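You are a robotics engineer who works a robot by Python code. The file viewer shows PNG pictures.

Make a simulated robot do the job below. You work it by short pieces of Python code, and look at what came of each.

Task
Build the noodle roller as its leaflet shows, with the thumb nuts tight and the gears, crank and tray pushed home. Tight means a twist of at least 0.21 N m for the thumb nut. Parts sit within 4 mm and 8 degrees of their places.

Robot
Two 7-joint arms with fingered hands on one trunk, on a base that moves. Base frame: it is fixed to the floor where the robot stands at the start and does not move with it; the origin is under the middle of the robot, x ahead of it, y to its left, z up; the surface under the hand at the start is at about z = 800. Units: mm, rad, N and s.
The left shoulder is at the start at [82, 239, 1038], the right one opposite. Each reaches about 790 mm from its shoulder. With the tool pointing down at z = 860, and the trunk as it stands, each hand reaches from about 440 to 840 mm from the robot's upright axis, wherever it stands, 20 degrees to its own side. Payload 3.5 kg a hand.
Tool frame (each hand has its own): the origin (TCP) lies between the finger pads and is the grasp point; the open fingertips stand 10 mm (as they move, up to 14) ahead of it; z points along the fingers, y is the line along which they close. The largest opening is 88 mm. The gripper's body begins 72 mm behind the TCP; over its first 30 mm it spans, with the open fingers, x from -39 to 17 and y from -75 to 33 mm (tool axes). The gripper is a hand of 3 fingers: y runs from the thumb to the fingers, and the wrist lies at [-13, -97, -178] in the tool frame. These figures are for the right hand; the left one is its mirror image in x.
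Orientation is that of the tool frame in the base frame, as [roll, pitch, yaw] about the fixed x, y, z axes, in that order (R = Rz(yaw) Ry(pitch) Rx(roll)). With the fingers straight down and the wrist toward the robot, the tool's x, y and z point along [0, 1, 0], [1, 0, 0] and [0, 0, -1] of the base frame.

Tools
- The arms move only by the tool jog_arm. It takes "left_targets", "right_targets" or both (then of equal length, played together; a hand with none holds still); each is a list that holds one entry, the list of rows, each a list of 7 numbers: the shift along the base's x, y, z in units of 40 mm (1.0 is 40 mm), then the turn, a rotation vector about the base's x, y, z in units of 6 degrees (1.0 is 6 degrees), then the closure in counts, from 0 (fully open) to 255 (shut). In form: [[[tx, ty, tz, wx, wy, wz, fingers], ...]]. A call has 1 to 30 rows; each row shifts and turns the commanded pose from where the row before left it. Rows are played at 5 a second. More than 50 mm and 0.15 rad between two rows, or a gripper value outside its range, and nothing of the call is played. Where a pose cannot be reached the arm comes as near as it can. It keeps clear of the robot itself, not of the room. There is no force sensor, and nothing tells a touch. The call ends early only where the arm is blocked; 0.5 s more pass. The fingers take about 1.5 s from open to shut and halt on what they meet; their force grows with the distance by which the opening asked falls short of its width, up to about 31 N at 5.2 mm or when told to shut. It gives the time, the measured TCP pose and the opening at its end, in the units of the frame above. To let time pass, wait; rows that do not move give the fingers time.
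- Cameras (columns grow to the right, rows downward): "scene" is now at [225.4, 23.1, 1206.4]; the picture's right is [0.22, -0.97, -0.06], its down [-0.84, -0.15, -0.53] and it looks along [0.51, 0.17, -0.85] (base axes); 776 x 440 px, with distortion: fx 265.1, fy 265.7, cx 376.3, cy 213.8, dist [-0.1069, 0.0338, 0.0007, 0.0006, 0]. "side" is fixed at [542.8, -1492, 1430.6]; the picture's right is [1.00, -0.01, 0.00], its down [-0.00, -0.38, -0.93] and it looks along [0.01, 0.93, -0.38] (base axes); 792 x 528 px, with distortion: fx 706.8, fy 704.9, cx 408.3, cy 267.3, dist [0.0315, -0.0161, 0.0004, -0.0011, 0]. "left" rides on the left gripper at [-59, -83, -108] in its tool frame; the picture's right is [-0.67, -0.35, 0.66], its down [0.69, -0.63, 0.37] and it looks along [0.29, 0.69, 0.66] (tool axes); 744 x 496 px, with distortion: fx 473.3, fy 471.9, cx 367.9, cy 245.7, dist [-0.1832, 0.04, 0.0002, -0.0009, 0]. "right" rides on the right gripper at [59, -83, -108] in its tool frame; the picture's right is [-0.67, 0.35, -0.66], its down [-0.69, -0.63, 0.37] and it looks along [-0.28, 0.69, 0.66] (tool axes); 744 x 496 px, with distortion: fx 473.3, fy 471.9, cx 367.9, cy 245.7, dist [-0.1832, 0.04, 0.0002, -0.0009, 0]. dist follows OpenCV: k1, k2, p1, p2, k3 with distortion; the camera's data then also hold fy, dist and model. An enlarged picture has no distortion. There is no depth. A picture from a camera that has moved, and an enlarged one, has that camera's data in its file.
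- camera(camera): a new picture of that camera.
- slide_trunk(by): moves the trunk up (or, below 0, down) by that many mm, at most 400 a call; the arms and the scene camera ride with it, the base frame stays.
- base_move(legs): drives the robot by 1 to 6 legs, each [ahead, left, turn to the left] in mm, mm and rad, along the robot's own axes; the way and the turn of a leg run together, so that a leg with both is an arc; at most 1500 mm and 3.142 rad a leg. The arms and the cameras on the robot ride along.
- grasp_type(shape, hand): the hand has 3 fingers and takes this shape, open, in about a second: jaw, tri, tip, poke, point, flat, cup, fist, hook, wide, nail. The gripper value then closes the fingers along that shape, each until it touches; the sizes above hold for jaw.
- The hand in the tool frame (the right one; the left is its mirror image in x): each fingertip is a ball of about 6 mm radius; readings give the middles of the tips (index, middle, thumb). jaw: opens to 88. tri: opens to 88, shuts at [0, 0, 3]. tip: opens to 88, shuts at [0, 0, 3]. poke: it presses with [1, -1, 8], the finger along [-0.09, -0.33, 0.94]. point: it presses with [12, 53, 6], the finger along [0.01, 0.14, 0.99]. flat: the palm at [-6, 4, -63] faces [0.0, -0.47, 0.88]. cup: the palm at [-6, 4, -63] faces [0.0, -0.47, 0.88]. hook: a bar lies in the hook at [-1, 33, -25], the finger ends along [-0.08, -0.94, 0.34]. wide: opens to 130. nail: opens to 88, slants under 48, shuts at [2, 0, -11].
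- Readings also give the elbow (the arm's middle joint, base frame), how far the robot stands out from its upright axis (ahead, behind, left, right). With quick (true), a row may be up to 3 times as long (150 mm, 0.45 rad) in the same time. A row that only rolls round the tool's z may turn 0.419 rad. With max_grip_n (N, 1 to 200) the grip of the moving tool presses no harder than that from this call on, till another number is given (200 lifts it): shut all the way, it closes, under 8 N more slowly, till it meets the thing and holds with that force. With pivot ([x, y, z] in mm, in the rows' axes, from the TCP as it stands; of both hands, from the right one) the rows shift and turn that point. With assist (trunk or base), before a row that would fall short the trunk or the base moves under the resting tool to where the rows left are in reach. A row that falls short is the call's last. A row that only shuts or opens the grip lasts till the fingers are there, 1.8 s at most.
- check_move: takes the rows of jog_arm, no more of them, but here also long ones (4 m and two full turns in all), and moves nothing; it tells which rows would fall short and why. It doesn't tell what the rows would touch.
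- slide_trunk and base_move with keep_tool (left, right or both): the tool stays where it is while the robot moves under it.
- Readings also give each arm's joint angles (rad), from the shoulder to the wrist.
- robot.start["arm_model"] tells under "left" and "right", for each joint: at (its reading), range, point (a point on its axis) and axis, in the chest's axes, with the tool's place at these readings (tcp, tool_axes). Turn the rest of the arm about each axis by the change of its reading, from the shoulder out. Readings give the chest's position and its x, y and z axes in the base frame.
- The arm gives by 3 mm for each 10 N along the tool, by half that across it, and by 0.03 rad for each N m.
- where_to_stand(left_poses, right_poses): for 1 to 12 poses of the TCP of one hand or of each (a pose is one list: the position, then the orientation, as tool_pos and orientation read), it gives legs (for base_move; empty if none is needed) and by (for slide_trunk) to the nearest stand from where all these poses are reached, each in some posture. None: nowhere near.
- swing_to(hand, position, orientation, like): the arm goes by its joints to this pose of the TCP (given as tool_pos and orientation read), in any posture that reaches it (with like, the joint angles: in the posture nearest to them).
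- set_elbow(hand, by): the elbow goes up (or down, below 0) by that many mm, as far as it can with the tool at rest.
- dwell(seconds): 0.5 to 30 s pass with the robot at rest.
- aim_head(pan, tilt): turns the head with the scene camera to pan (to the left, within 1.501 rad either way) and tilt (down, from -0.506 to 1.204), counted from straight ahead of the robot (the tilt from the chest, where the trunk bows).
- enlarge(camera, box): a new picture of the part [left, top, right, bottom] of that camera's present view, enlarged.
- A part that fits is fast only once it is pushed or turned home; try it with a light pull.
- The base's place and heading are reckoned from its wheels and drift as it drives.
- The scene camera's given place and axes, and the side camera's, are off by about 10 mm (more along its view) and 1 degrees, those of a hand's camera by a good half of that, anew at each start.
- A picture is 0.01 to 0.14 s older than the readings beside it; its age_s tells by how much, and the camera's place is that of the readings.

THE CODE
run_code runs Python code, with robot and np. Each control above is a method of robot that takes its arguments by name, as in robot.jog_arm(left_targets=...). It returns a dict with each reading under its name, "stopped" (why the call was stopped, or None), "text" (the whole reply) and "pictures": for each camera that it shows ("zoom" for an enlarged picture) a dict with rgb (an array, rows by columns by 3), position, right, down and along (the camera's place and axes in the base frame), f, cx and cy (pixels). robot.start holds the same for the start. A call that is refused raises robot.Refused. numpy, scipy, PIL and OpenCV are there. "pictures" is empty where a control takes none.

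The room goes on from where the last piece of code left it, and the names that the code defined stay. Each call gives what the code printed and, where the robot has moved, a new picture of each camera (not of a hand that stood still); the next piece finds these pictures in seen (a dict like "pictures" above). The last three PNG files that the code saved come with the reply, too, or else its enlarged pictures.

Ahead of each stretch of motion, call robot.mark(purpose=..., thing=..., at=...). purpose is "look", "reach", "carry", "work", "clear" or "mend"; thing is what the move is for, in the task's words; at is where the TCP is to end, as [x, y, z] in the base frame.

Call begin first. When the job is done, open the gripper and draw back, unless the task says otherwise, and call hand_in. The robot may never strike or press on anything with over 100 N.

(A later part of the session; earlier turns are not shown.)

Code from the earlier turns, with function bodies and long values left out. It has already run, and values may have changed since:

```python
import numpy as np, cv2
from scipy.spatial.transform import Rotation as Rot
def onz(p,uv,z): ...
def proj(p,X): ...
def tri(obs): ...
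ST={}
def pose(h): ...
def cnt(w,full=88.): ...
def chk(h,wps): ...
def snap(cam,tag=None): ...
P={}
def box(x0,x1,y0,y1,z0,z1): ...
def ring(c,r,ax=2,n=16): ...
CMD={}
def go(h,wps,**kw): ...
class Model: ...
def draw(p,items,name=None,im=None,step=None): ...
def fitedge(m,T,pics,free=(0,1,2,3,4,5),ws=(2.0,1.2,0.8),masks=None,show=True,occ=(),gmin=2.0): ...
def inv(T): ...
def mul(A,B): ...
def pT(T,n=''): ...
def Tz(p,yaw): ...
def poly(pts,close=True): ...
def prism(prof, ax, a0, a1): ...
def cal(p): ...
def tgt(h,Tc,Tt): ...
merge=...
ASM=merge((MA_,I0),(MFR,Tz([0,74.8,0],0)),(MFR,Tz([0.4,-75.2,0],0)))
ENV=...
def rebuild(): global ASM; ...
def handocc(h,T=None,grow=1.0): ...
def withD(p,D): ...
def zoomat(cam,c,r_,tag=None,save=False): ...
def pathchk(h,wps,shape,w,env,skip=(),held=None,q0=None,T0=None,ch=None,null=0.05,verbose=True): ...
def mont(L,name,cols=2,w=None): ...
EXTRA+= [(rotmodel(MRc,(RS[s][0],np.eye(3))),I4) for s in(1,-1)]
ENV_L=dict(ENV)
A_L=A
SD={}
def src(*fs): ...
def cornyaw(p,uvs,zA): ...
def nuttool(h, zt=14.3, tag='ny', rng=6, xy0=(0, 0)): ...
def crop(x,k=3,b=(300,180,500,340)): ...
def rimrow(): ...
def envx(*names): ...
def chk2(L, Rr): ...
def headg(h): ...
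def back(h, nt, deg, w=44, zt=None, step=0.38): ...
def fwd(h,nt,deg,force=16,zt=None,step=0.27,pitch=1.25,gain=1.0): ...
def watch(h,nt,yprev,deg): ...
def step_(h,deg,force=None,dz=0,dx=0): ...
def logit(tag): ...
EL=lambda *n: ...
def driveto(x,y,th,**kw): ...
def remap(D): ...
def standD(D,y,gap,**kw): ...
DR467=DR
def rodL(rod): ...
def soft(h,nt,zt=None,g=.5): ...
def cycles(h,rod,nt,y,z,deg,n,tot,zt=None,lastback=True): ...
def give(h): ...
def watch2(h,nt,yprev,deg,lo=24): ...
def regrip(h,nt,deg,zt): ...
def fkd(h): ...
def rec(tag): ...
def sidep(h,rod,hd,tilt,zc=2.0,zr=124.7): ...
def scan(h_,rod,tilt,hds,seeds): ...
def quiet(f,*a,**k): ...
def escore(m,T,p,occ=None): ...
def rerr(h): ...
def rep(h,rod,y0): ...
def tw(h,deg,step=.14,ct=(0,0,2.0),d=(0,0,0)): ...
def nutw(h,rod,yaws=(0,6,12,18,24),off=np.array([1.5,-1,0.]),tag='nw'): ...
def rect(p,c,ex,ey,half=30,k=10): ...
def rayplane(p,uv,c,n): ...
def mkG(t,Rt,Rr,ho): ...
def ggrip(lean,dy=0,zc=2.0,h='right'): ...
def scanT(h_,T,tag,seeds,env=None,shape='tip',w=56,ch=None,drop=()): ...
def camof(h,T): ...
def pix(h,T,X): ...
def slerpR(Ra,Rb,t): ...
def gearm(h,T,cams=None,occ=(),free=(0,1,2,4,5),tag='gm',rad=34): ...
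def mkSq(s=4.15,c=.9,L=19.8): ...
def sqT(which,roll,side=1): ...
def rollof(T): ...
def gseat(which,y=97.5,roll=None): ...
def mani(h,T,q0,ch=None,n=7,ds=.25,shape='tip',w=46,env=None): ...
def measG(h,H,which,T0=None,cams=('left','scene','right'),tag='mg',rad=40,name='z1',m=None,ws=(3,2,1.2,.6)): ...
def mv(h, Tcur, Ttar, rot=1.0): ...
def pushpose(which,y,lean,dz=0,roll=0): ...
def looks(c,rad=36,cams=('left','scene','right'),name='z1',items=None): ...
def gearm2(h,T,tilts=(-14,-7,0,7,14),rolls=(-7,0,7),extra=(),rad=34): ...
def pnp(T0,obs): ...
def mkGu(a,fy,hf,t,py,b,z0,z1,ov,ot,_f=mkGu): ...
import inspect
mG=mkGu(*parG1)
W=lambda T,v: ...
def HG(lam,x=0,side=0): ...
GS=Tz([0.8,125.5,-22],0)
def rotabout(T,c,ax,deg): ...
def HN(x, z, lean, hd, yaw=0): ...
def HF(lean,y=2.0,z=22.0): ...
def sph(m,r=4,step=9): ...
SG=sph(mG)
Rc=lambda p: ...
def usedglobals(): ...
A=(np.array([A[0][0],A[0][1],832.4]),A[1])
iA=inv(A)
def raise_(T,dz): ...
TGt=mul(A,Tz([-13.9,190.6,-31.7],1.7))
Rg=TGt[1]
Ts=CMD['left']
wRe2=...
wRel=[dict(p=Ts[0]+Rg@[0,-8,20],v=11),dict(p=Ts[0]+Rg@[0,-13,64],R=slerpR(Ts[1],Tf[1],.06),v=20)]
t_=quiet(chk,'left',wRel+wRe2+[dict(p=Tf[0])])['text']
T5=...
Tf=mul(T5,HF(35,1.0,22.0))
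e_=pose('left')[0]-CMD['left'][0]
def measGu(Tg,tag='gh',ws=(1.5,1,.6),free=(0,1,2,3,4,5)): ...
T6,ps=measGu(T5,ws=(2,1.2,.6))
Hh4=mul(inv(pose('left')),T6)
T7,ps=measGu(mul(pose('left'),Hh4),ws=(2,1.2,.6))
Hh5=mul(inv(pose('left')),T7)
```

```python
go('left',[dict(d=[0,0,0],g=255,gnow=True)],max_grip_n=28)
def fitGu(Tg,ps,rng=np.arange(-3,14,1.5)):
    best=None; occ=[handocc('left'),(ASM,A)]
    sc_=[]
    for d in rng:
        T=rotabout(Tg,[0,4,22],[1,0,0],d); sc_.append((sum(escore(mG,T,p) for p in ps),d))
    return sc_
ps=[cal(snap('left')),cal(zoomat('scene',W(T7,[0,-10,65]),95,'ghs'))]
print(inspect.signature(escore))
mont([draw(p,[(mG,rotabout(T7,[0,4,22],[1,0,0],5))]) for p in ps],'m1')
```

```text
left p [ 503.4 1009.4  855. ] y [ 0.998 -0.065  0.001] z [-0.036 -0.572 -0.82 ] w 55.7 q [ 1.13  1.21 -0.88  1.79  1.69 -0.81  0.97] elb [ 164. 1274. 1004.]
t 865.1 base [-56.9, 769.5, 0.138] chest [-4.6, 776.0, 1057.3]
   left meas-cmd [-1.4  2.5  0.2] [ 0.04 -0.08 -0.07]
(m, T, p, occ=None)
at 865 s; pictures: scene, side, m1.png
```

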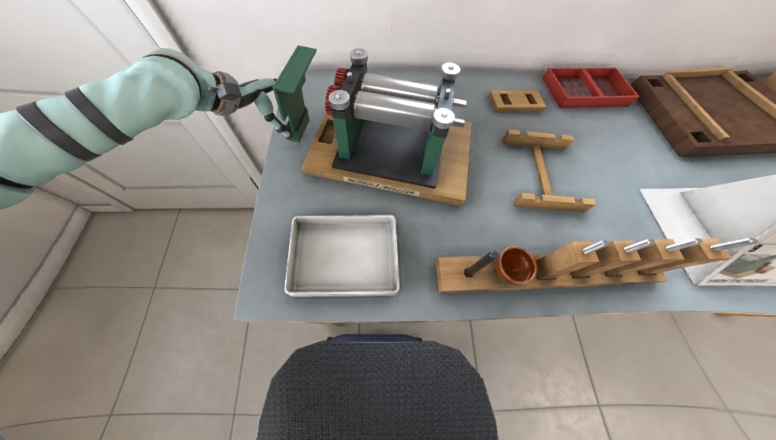

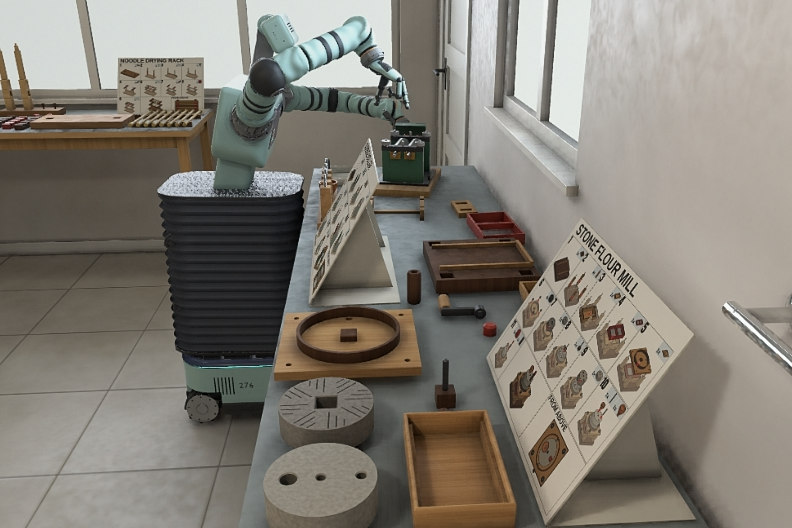

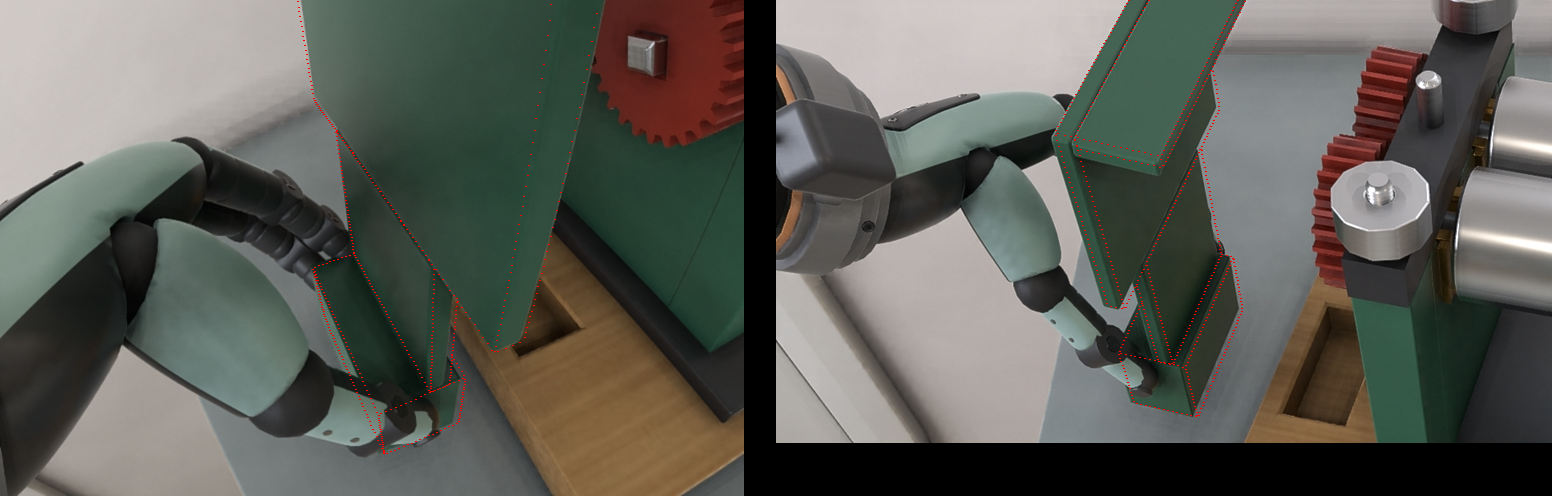

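```python
T8=fitedge(mG,rotabout(T7,[0,4,22],[1,0,0],5),ps,ws=(2,1.2,.6),show=False,occ=[handocc('left'),(ASM,A)]); pT(mul(iA,T8))
Hh6=mul(inv(pose('left')),T8)
Tt=mul(A,Tz([0.8,128.5,-3.5],0))
Tq=tgt('left',T8,Tt)
wL=[dict(p=(CMD['left'][0]+Tq[0])/2+[0,0,1],R=Tq[1],v=10,w=.04),dict(p=Tq[0],v=8)]
pathchk('left',wL,'jaw',56,envx('guard'),held=(SG,Hh6))
go('left',wL)
T9,ps=measGu(mul(pose('left'),Hh6),ws=(3,2,1.2,.6)); pT(mul(iA,T9))
```

```text
[-14.7 186.6  -2.7] rpy deg [ 5.6 -0.6  1.2]
  wp 0 [510. 978. 855.] (20.6, 'asm', 'mtip') (6.4, 'asm', 'part') m 0.77 e 0 [ 1.13  1.12 -0.87  1.73  1.75 -0.78  0.93] [ 181. 1262.  990.]
  wp 1 [516. 950. 854.] (15.1, 'asm', 'mtip') (4.9, 'asm', 'part') m 0.78 e 0 [ 1.17  1.06 -0.91  1.73  1.65 -0.79  1.04] [ 197. 1250.  985.]
left p [515.2 951.1 853.4] y [ 0.997 -0.081 -0.01 ] z [-0.06  -0.648 -0.759] w 54.0 q [ 1.17  1.07 -0.91  1.74  1.64 -0.78  1.06] elb [ 192. 1254.  986.]
t 869.1 base [-56.9, 769.5, 0.138] chest [-4.8, 775.6, 1056.9]
   left meas-cmd [-0.5  1.1 -0.4] [-0.07 -0.06  0.24]
 [  2.  127.7  -3.5] rpy deg [-0.8  0.2  1.1]
at 869 s; pictures: scene, left, side, m1.png
```

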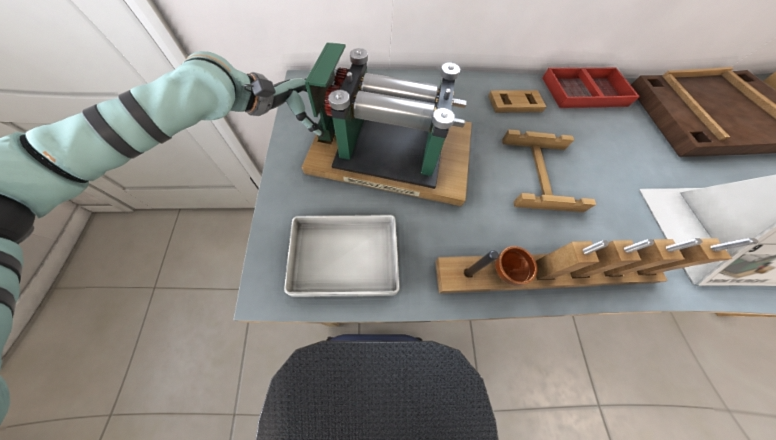

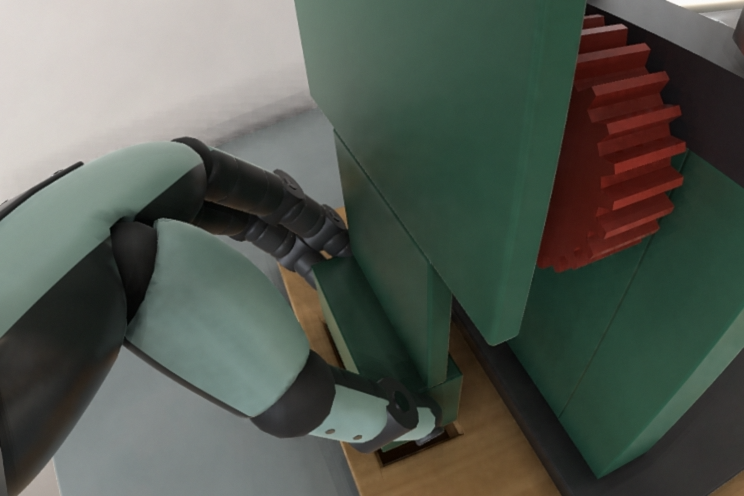

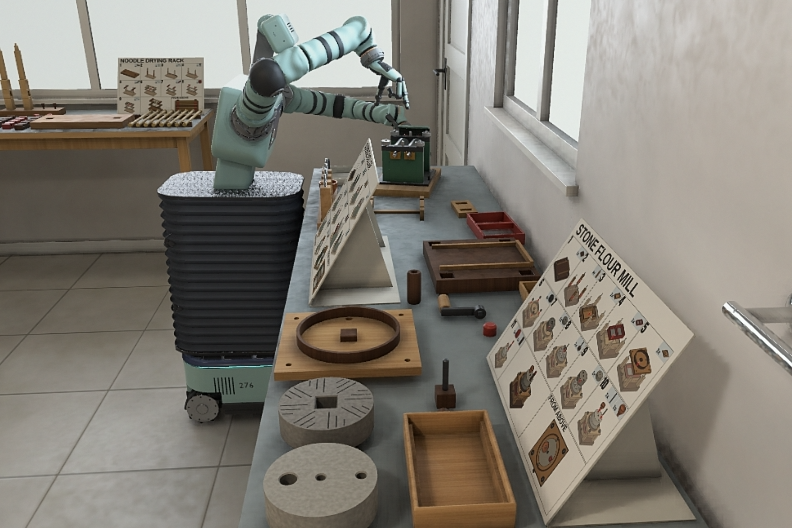

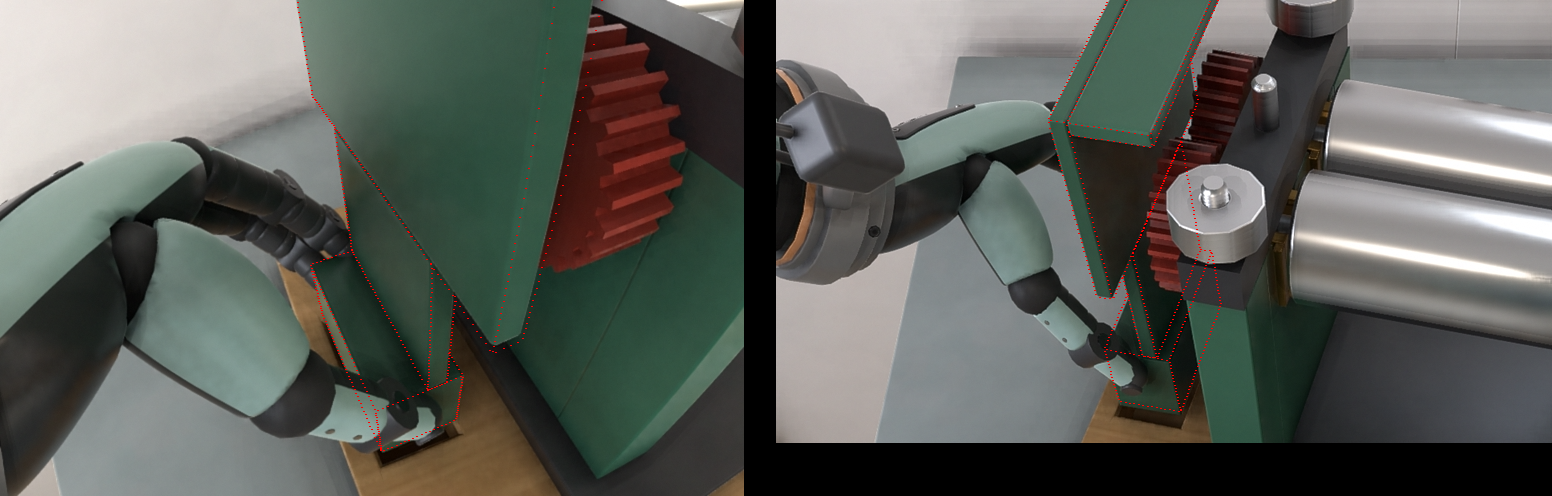

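```python
c_=W(A,[-25,126,-3])
zl=cal(zoomat('left',W(A,[-10,128,-3]),42,'zl')); zs=cal(zoomat('scene',c_,28,'zs'))
mSl=Model([],[e for e in box(-30.75,30.75,-13.5,13.5,-0.01,0)],[]) if False else None
from PIL import Image, ImageDraw
def pts(p,items):
    im=Image.fromarray(p['rgb']).convert('RGB'); d=ImageDraw.Draw(im)
    for X,col in items:
        u=proj(p,np.array(X,float).reshape(-1,3))
        for v in np.atleast_2d(u): d.ellipse([v[0]-2,v[1]-2,v[0]+2,v[1]+2],outline=col)
    return im
it=[([W(A,[x,y,-9.3]) for x in(-30,31.5) for y in(112,139)],'cyan'),([W(T9,[x,y,z]) for x in(-29.9,29.9) for y in(-13.1,13.1) for z in (0,28.6)],'red')]
def bright(p,g=.6):
    q=dict(p); q['rgb']=(255*(p['rgb']/255.)**g).astype(np.uint8); return q
mont([pts(bright(zl),it),pts(bright(zs),it)],'m1')
```

```text
at 871 s; pictures: m1.png
```

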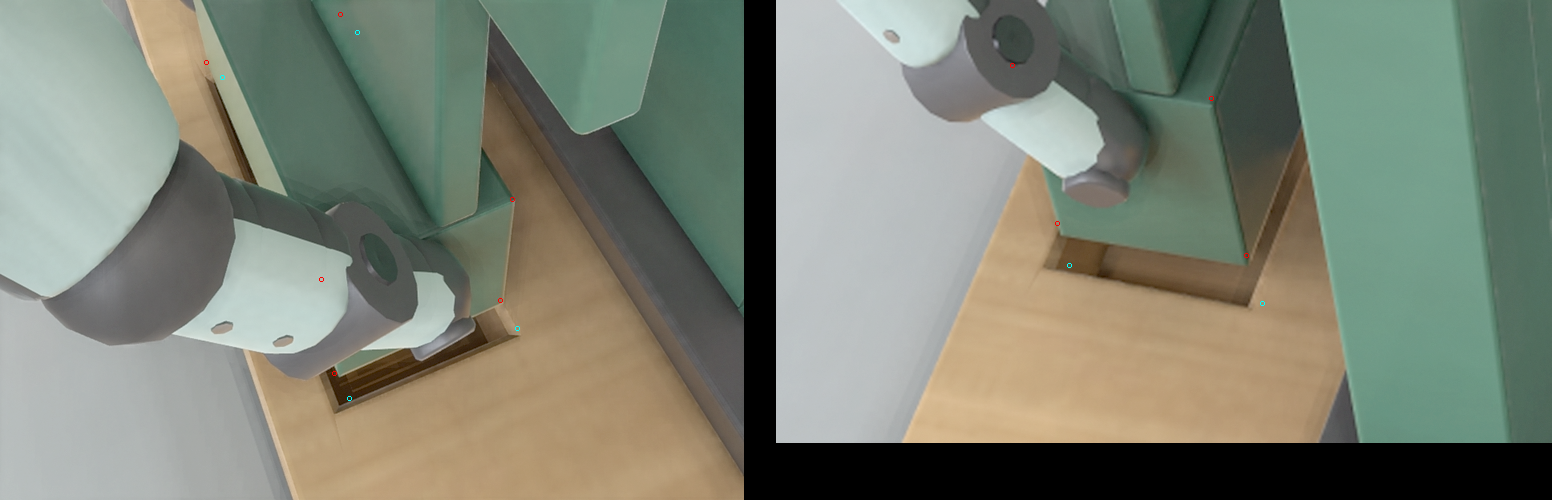

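```python
for nm_,ul,us in (('foot out',(339,376),(284,235)),('foot in',(501,304),(472,264)),('slot out',(335,412),(268,268)),('slot in',(519,336),(475,309))):
    X,r=tri([(zl,ul),(zs,us)]); print(nm_,W(iA,X).round(1),np.round(r,1))
for nm_,ul in (('slot back out',(210,80)),):
    print(nm_,W(iA,onz(zl,ul,A[0][2]-9)).round(1))
print('front out via left',W(iA,onz(zl,(335,412),A[0][2]-9)).round(1))
print('foot back out bottom',W(iA,onz(zl,(208,66),A[0][2]-4.5)).round(1),'front',W(iA,onz(zl,(339,376),A[0][2]-4.5)).round(1))
```

```text
foot out [-28.4 139.8  -5.1] [0.3 0.3]
foot in [-27.8 113.9  -4.4] [0.2 0.2]
slot out [-31.3 141.8  -8.8] [0.3 0.3]
slot in [-31.7 112.7  -8.4] [0.3 0.3]
slot back out [ 31.7 141.4  -9. ]
front out via left [-31.  141.6  -9. ]
foot back out bottom [ 31.4 141.3  -4.5] front [-28.3 139.7  -4.5]
at 871 s; pictures: none, as the robot has not moved
```

```python
Tnow=mul(A,(np.array([1.7,127.6,-4.7]),Rot.from_euler('xyz',[-0.8,0.2,1.3],degrees=True).as_matrix()))
Tq=tgt('left',Tnow,mul(A,Tz([0.1,127.2,-6.5],0)))
go('left',[dict(p=Tq[0],R=Tq[1],v=2,w=.015),dict(d=[0,0,-12.5],v=2.5)])
zl=cal(zoomat('left',W(A,[-10,128,-3]),42,'zl')); zs=cal(zoomat('scene',c_,28,'zs'))
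T10,ps=measGu(mul(A,Tz([0.1,127.2,-19],0)),ws=(2,1.2,.6)); pT(mul(iA,T10))
mont([bright(zl),bright(zs)],'m2')
```

```text
left p [514.5 950.5 839.7] y [ 0.994 -0.105 -0.01 ] z [-0.074 -0.634 -0.77 ] w 49.4 q [ 1.16  1.06 -0.91  1.73  1.64 -0.78  1.01] elb [ 195. 1251.  980.]
t 875.0 base [-56.9, 769.5, 0.138] chest [-4.9, 775.7, 1057.0]
   left meas-cmd [0.4 1.2 0.2] [0.12 0.07 0.15]
 [  0.  126.9 -17.9] rpy deg [ 0.8  0.1 -0.2]
at 875 s; pictures: scene, left, side, m1.png, m2.png
```

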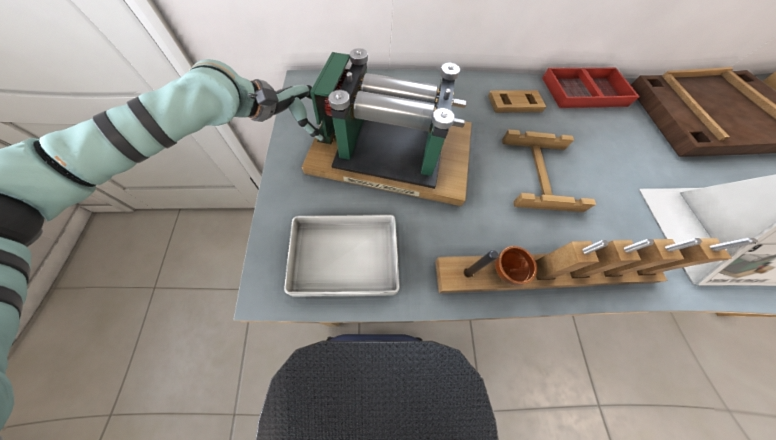

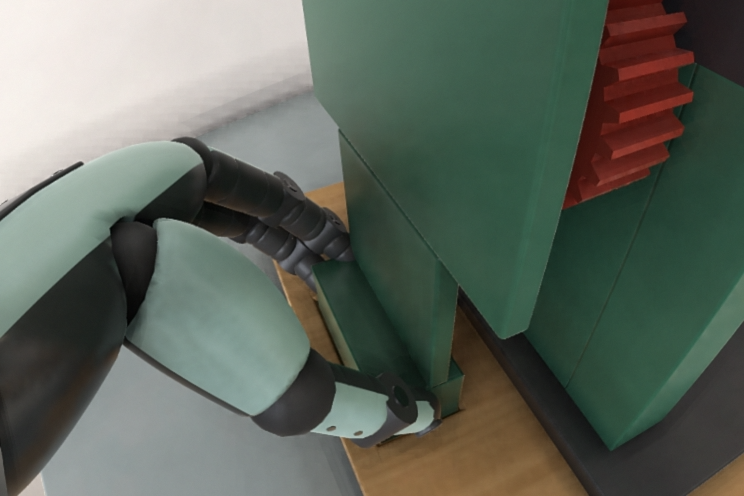

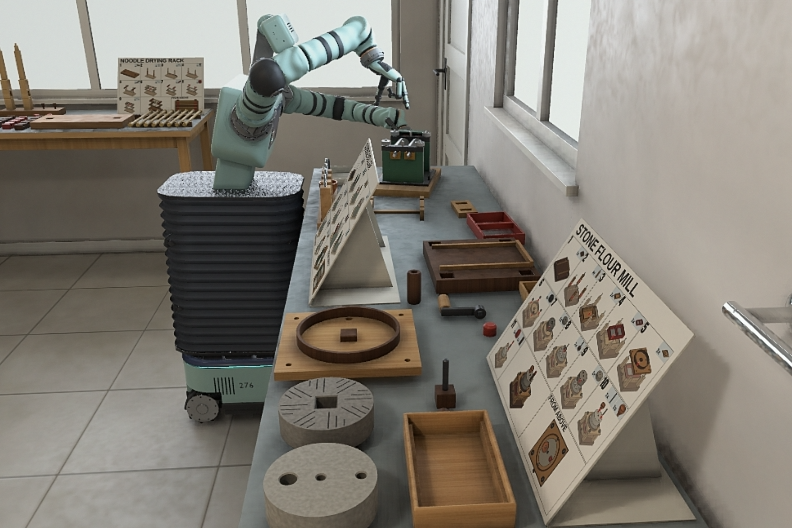

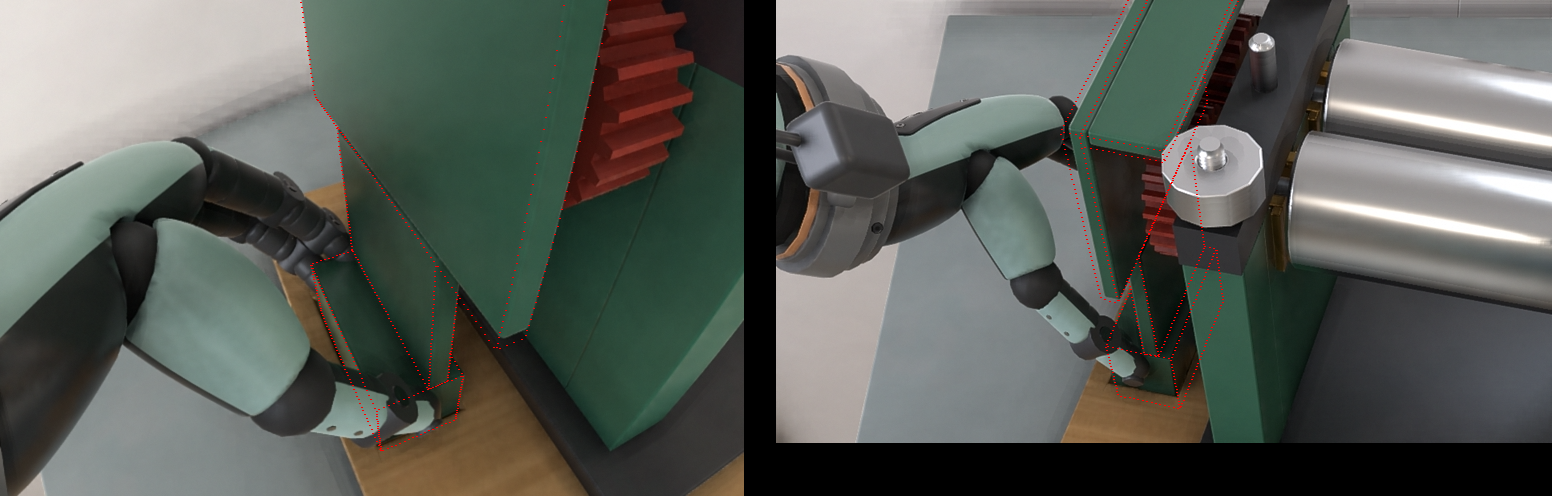

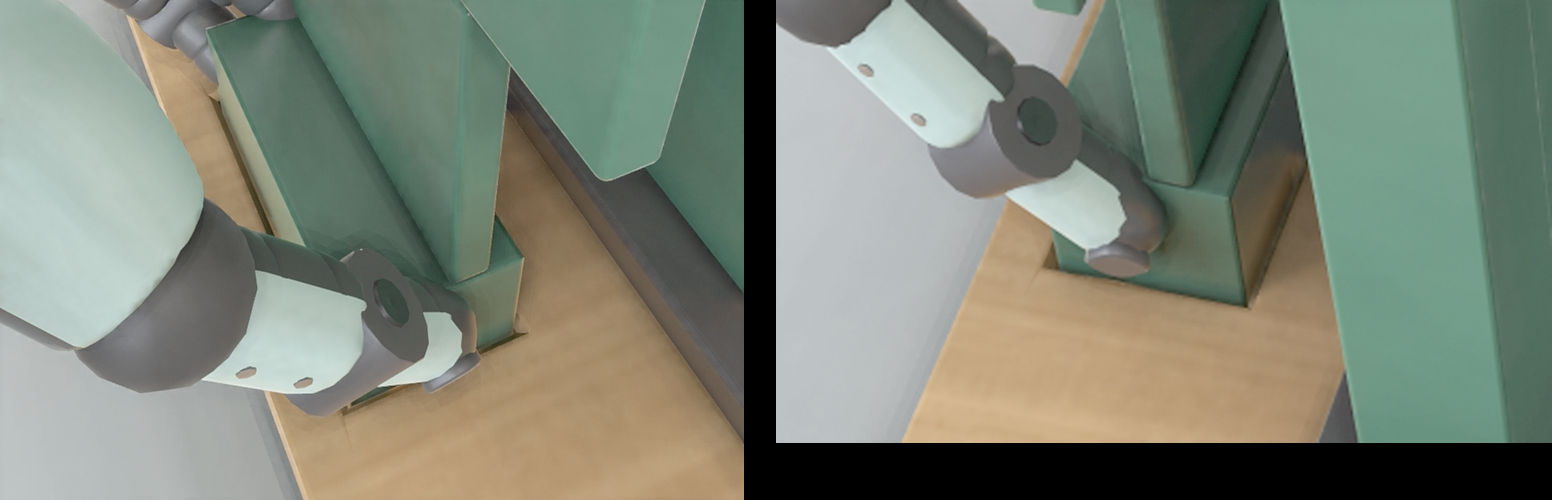

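```python
go('left',[dict(d=[0,0,-3.5],v=2),dict(d=[0,0,0],g=cnt(66),gnow=True),dict(d=[0,0,0],g=cnt(76),gnow=True)],max_grip_n=16)
zl=cal(zoomat('left',W(A,[-10,128,-3]),42,'zl')); zs=cal(zoomat('scene',c_,28,'zs'))
T10,ps=measGu(mul(A,Tz([0.1,127.2,-22],0)),ws=(2.5,1.5,.6)); pT(mul(iA,T10))
mont([bright(zl),bright(zs)],'m2')
```

```text
left p [514.5 948.8 838.1] y [ 0.994 -0.105  0.003] z [-0.065 -0.638 -0.767] w 81.0 q [ 1.15  1.05 -0.91  1.73  1.63 -0.76  1.  ] elb [ 194. 1250.  978.]
t 879.7 base [-56.9, 769.5, 0.138] chest [-5.9, 774.2, 1058.4]
   left meas-cmd [ 0.4 -0.5  2.1] [-0.19 -0.62  0.11]
 [  0.2 126.4 -19.8] rpy deg [-0.3 -0.7 -0.3]
at 880 s; pictures: scene, left, side, m1.png, m2.png
```

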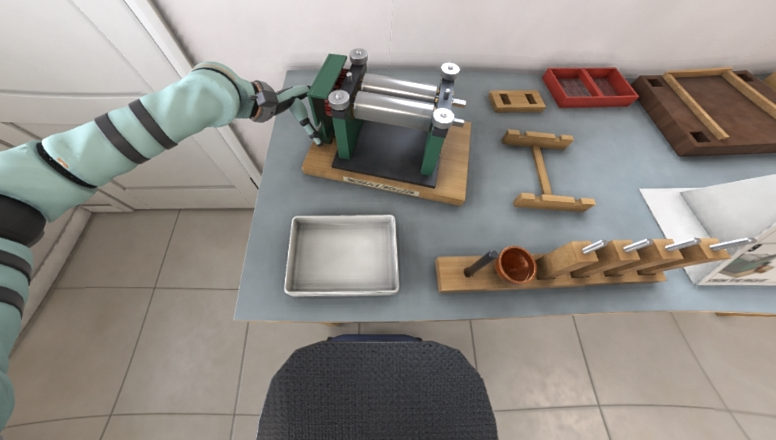

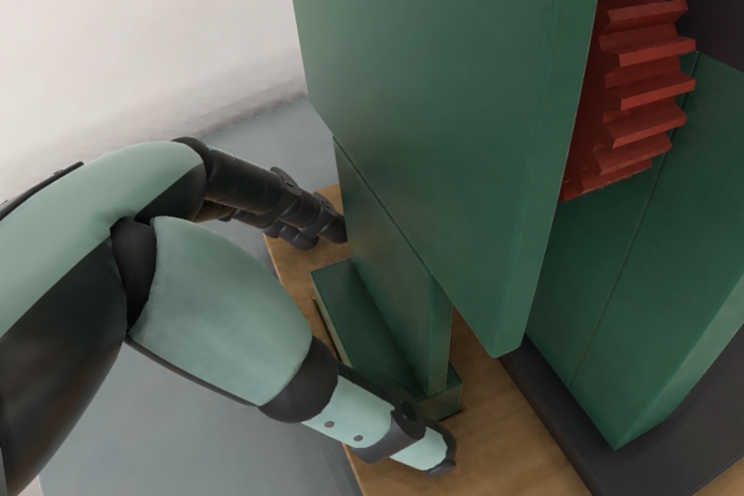

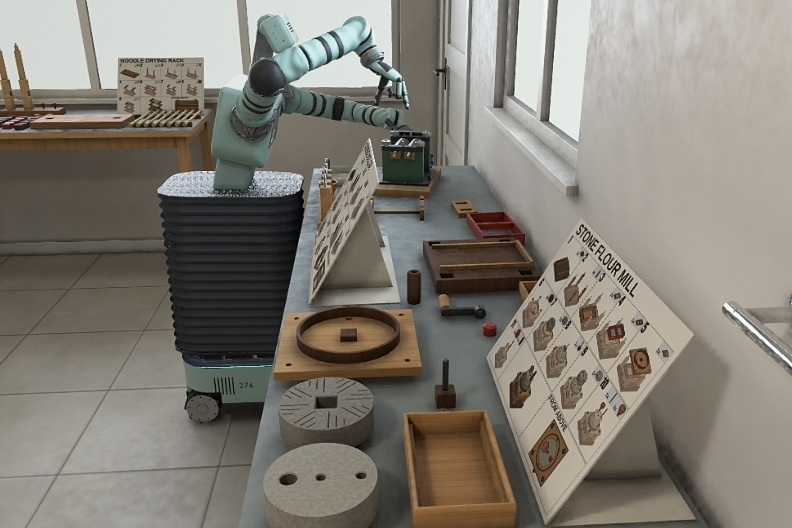

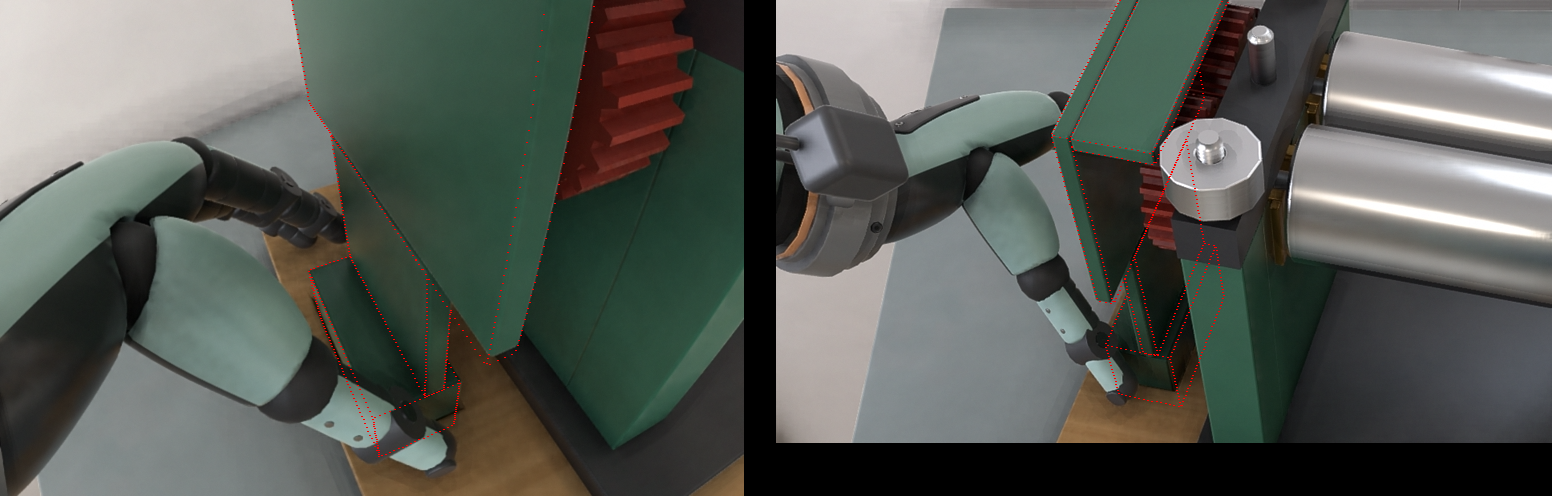

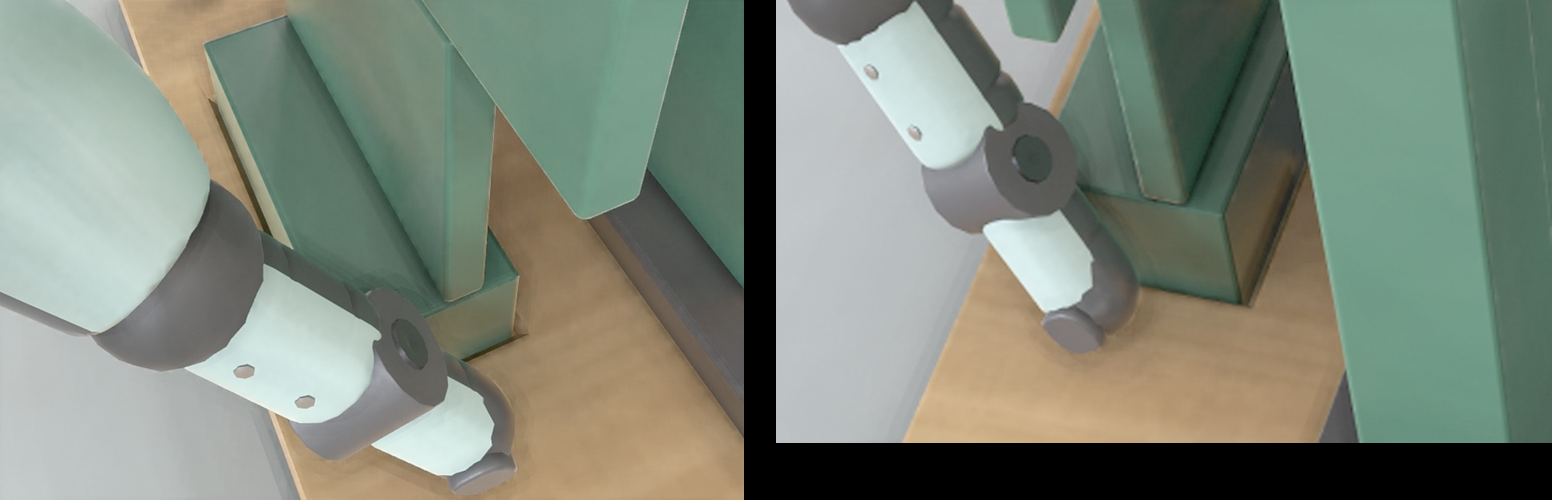

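```python
for nm_,ul,us in (('foot top in',(519,275),(448,213)),('slot in',(527,334),(475,307)),('neck foot out',(446,301),(369,197))):
    X,r=tri([(zl,ul),(zs,us)]); print(nm_,W(iA,X).round(1),np.round(r,1))
a=cal(P['slotl']); b=cal(P['slots'])
A783=(np.array([501.9,815.5,832.4]),Tz([0,0,0],-5.5)[1])
# slot floor: vertical corner edges seen in the earlier close pictures
def depth(p,utop,ubot,ztop):
    X=onz(p,utop,ztop); zs_=np.arange(0,20,.1); d=[np.linalg.norm(proj(p,(X-[0,0,z])[None])[0]-ubot) for z in zs_]; return zs_[np.argmin(d)].round(1),round(min(d),1)
print(depth(a,(186,286),(222,316),832.4-10.2),depth(a,(442,108),(466,147),832.4-10.2),depth(b,(369,90),(366,131),832.4-10.2))
mont([bright(a),bright(b)],'m1')
```

```text
foot top in [-30.8 114.3   8.2] [0. 0.]
slot in [-32.  112.6  -7.9] [0.1 0.1]
neck foot out [-30.4 125.    8.2] [0.2 0.2]
(np.float64(12.0), np.float64(2.8)) (np.float64(10.5), np.float64(8.4)) (np.float64(12.1), np.float64(0.8))
at 880 s; pictures: m1.png
```

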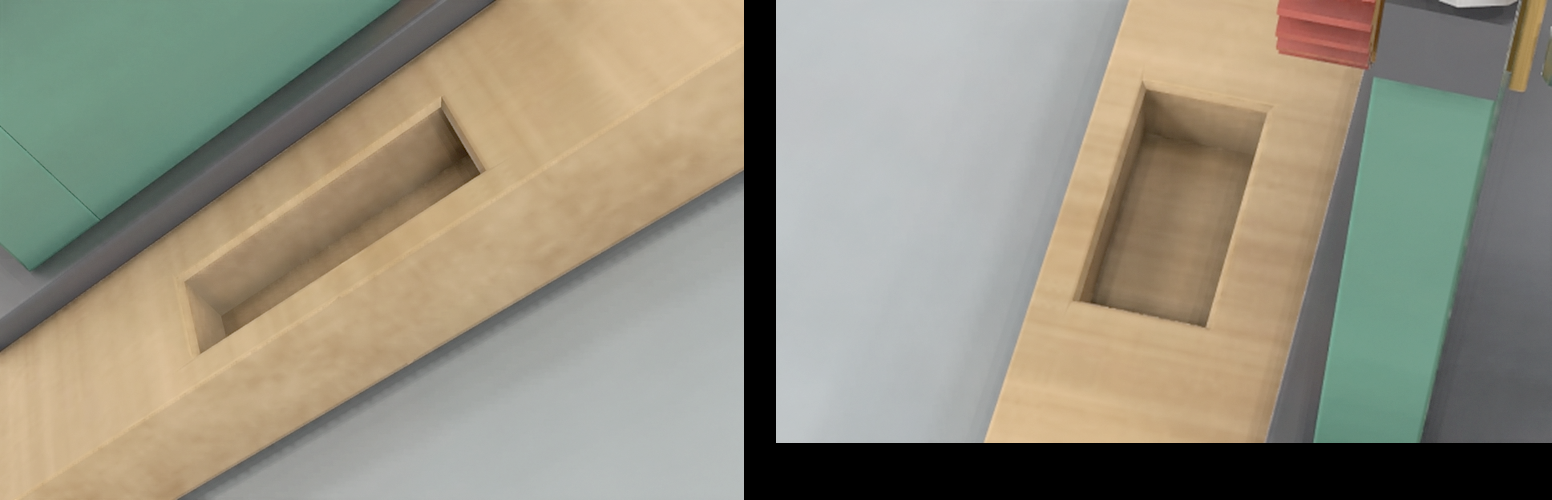

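```python
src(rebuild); print(type(EXTRA),[ (type(e[0]),e[1][0].round(1)) if isinstance(e,tuple) else e for e in (EXTRA.values() if isinstance(EXTRA,dict) else EXTRA)], EXTRA.keys() if isinstance(EXTRA,dict) else '')
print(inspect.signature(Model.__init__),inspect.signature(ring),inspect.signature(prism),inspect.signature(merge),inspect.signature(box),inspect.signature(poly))
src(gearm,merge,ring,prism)
mont([P['ck_left'],P['ck_scene'],P['ck_side'],P['ck_right'],P['hp_left'],P['hp_scene']],'m1')
```

```text
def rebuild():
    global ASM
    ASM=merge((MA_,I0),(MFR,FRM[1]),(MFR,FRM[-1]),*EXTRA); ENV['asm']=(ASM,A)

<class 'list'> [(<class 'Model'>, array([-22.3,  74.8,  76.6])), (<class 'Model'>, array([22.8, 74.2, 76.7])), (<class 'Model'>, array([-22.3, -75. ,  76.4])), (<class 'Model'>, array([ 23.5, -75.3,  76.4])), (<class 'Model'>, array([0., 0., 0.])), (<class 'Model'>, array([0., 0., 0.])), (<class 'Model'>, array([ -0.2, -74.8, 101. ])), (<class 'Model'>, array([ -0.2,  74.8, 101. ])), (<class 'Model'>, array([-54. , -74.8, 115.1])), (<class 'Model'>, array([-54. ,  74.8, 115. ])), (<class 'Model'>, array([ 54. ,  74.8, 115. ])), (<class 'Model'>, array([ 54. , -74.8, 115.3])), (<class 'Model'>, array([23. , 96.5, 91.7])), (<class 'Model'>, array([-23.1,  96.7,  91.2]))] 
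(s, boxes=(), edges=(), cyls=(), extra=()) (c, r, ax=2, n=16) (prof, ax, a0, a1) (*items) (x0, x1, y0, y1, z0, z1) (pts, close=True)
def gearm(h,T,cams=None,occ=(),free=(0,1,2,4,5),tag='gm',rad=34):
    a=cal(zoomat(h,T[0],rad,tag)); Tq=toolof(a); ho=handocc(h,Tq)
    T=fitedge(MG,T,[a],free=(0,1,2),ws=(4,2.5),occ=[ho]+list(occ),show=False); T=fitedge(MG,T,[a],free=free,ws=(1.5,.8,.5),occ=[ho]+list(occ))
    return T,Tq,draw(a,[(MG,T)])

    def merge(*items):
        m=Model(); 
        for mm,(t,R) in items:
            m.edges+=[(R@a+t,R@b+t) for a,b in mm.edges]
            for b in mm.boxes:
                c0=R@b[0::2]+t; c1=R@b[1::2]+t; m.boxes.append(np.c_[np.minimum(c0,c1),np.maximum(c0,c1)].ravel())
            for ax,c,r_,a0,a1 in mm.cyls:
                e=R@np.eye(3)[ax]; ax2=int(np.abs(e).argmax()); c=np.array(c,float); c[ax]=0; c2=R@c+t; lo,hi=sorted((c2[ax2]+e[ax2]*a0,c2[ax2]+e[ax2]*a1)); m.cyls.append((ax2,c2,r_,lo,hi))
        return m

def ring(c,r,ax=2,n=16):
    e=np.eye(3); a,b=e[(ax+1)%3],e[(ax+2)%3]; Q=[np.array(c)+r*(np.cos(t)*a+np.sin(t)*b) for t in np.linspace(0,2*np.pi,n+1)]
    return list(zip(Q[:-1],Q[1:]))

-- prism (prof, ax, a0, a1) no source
at 880 s; pictures: m1.png
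```

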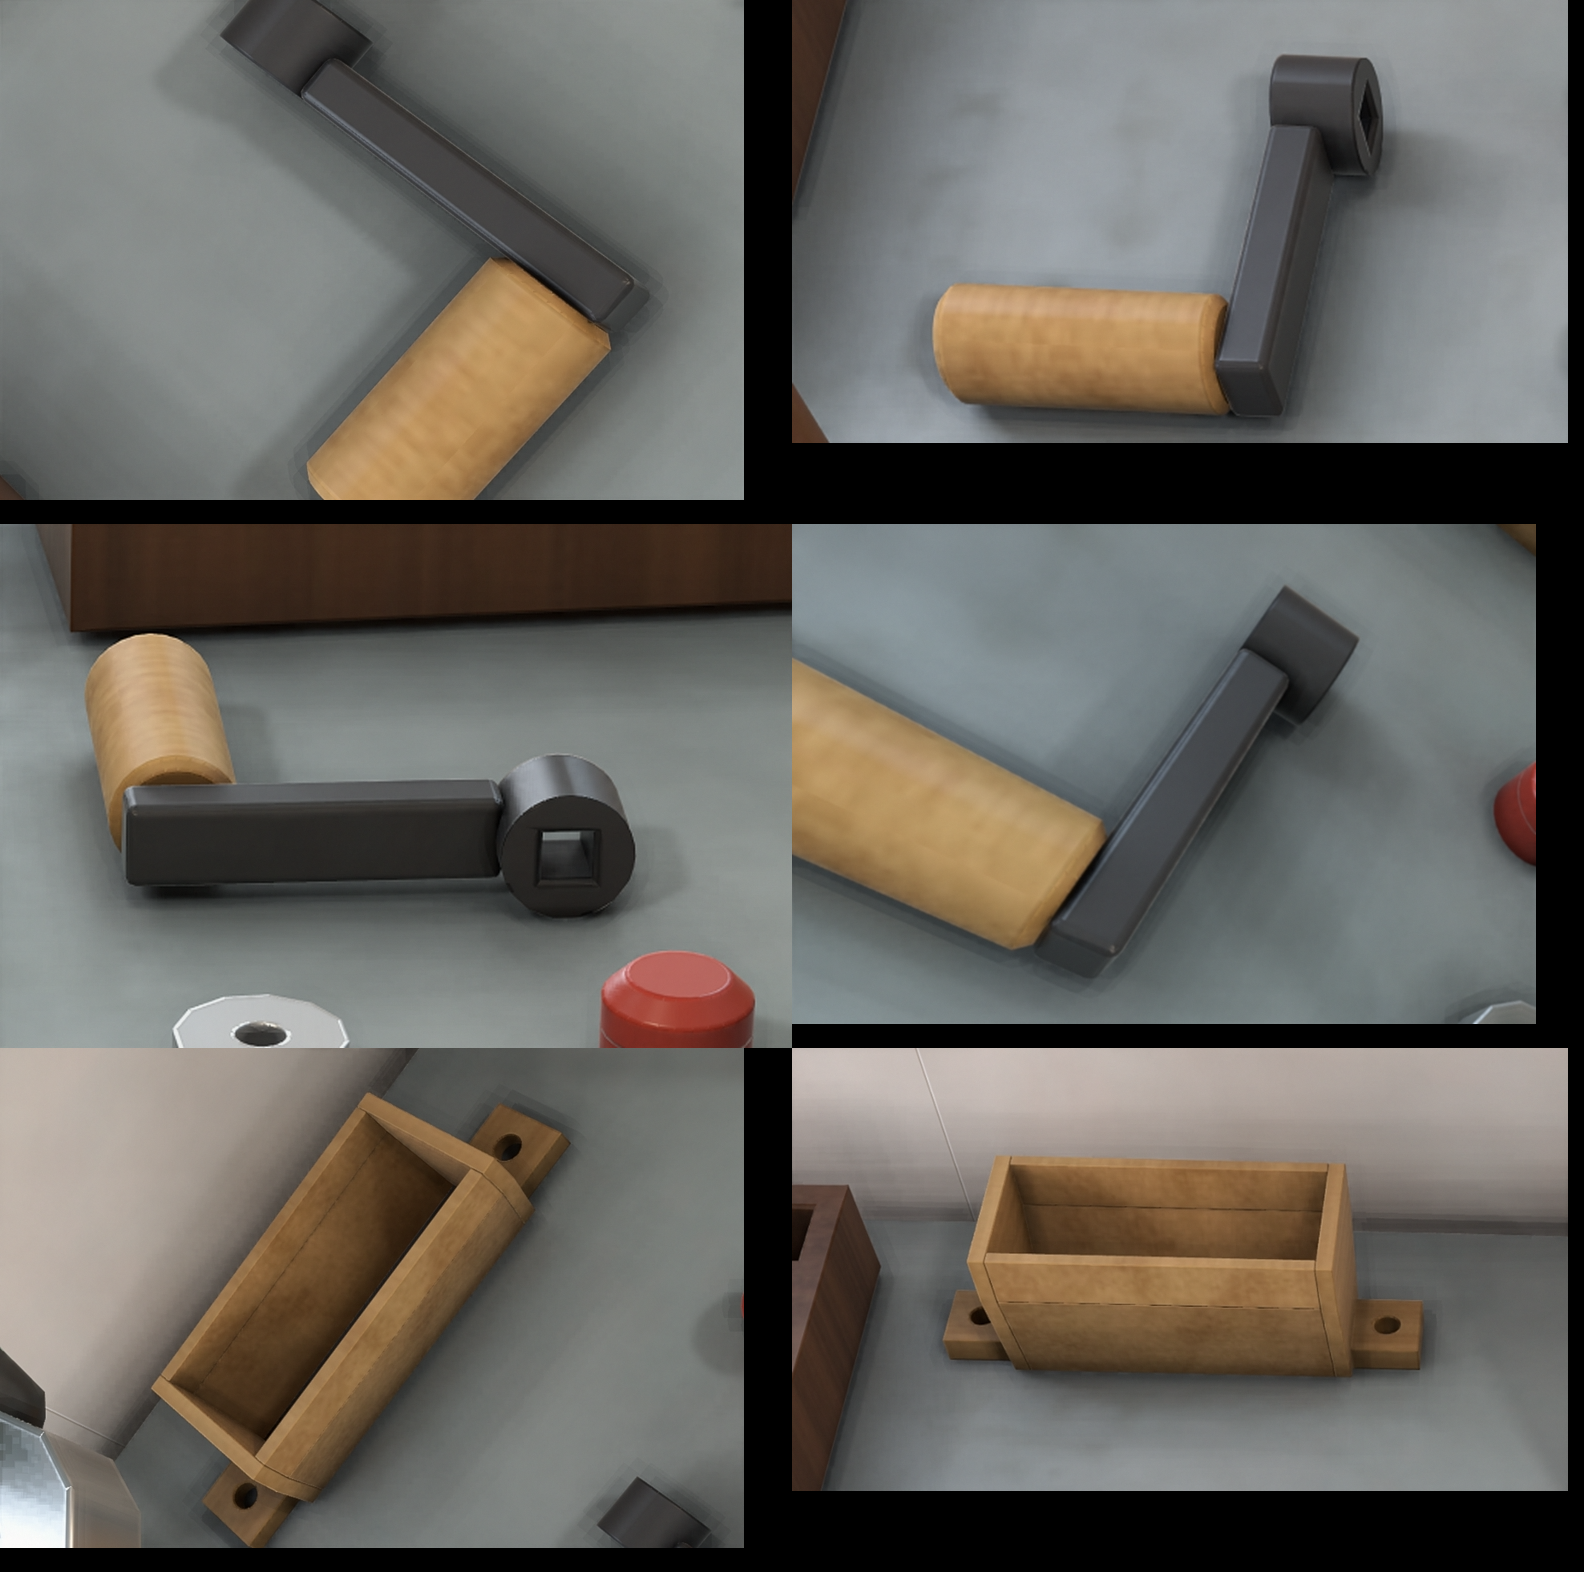

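```python
EXTRA.append((mG,Tz([0.1,127,-20.6],0))); rebuild(); ENV.pop('guard',None); ENV_L.pop('guard',None)
i467=inv(DR467)
ck=[withD(P[k],i467) for k in ('ck_left','ck_scene','ck_right')]; cks=withD(P['ck_side'],mul(A_L,SD['rel']))
def mkCk(R,L,t,w,a0,a1,r,hr,hl,s=4.4):
    E=ring([0,0,0],R,1,16)+ring([0,-L,0],R,1,16)+box(-w,w,-L,-L+t,-a1,-a0)
    for y in (0,-L): E+=poly([np.array(v,float) for v in ([-s,y,-s],[s,y,-s],[s,y,s],[-s,y,s])])
    E+=ring([0,-L-2.5,-r],hr,1,16)+ring([0,-L-hl+2,-r],hr,1,16)
    return Model([np.array([-w,w,-L,-L+t,-a1,-a0])],E,[(1,np.array([0,0,0.]),R,-L,0),(1,np.array([0,0,-r]),hr,-L-hl,-L-.5)])
Rk=np.array([[0,0,1],[0,-1,0],[1,0,0.]])
parK=[12,17,8.5,8.5,12,82,75,12,55]
TK0=(np.array([699,-211,813.]),Rk)
mK=mkCk(*parK)
mont([draw(p,[(mK,TK0)]) for p in ck+[cks]],'m1')
```

```text
at 880 s; pictures: m1.png
```

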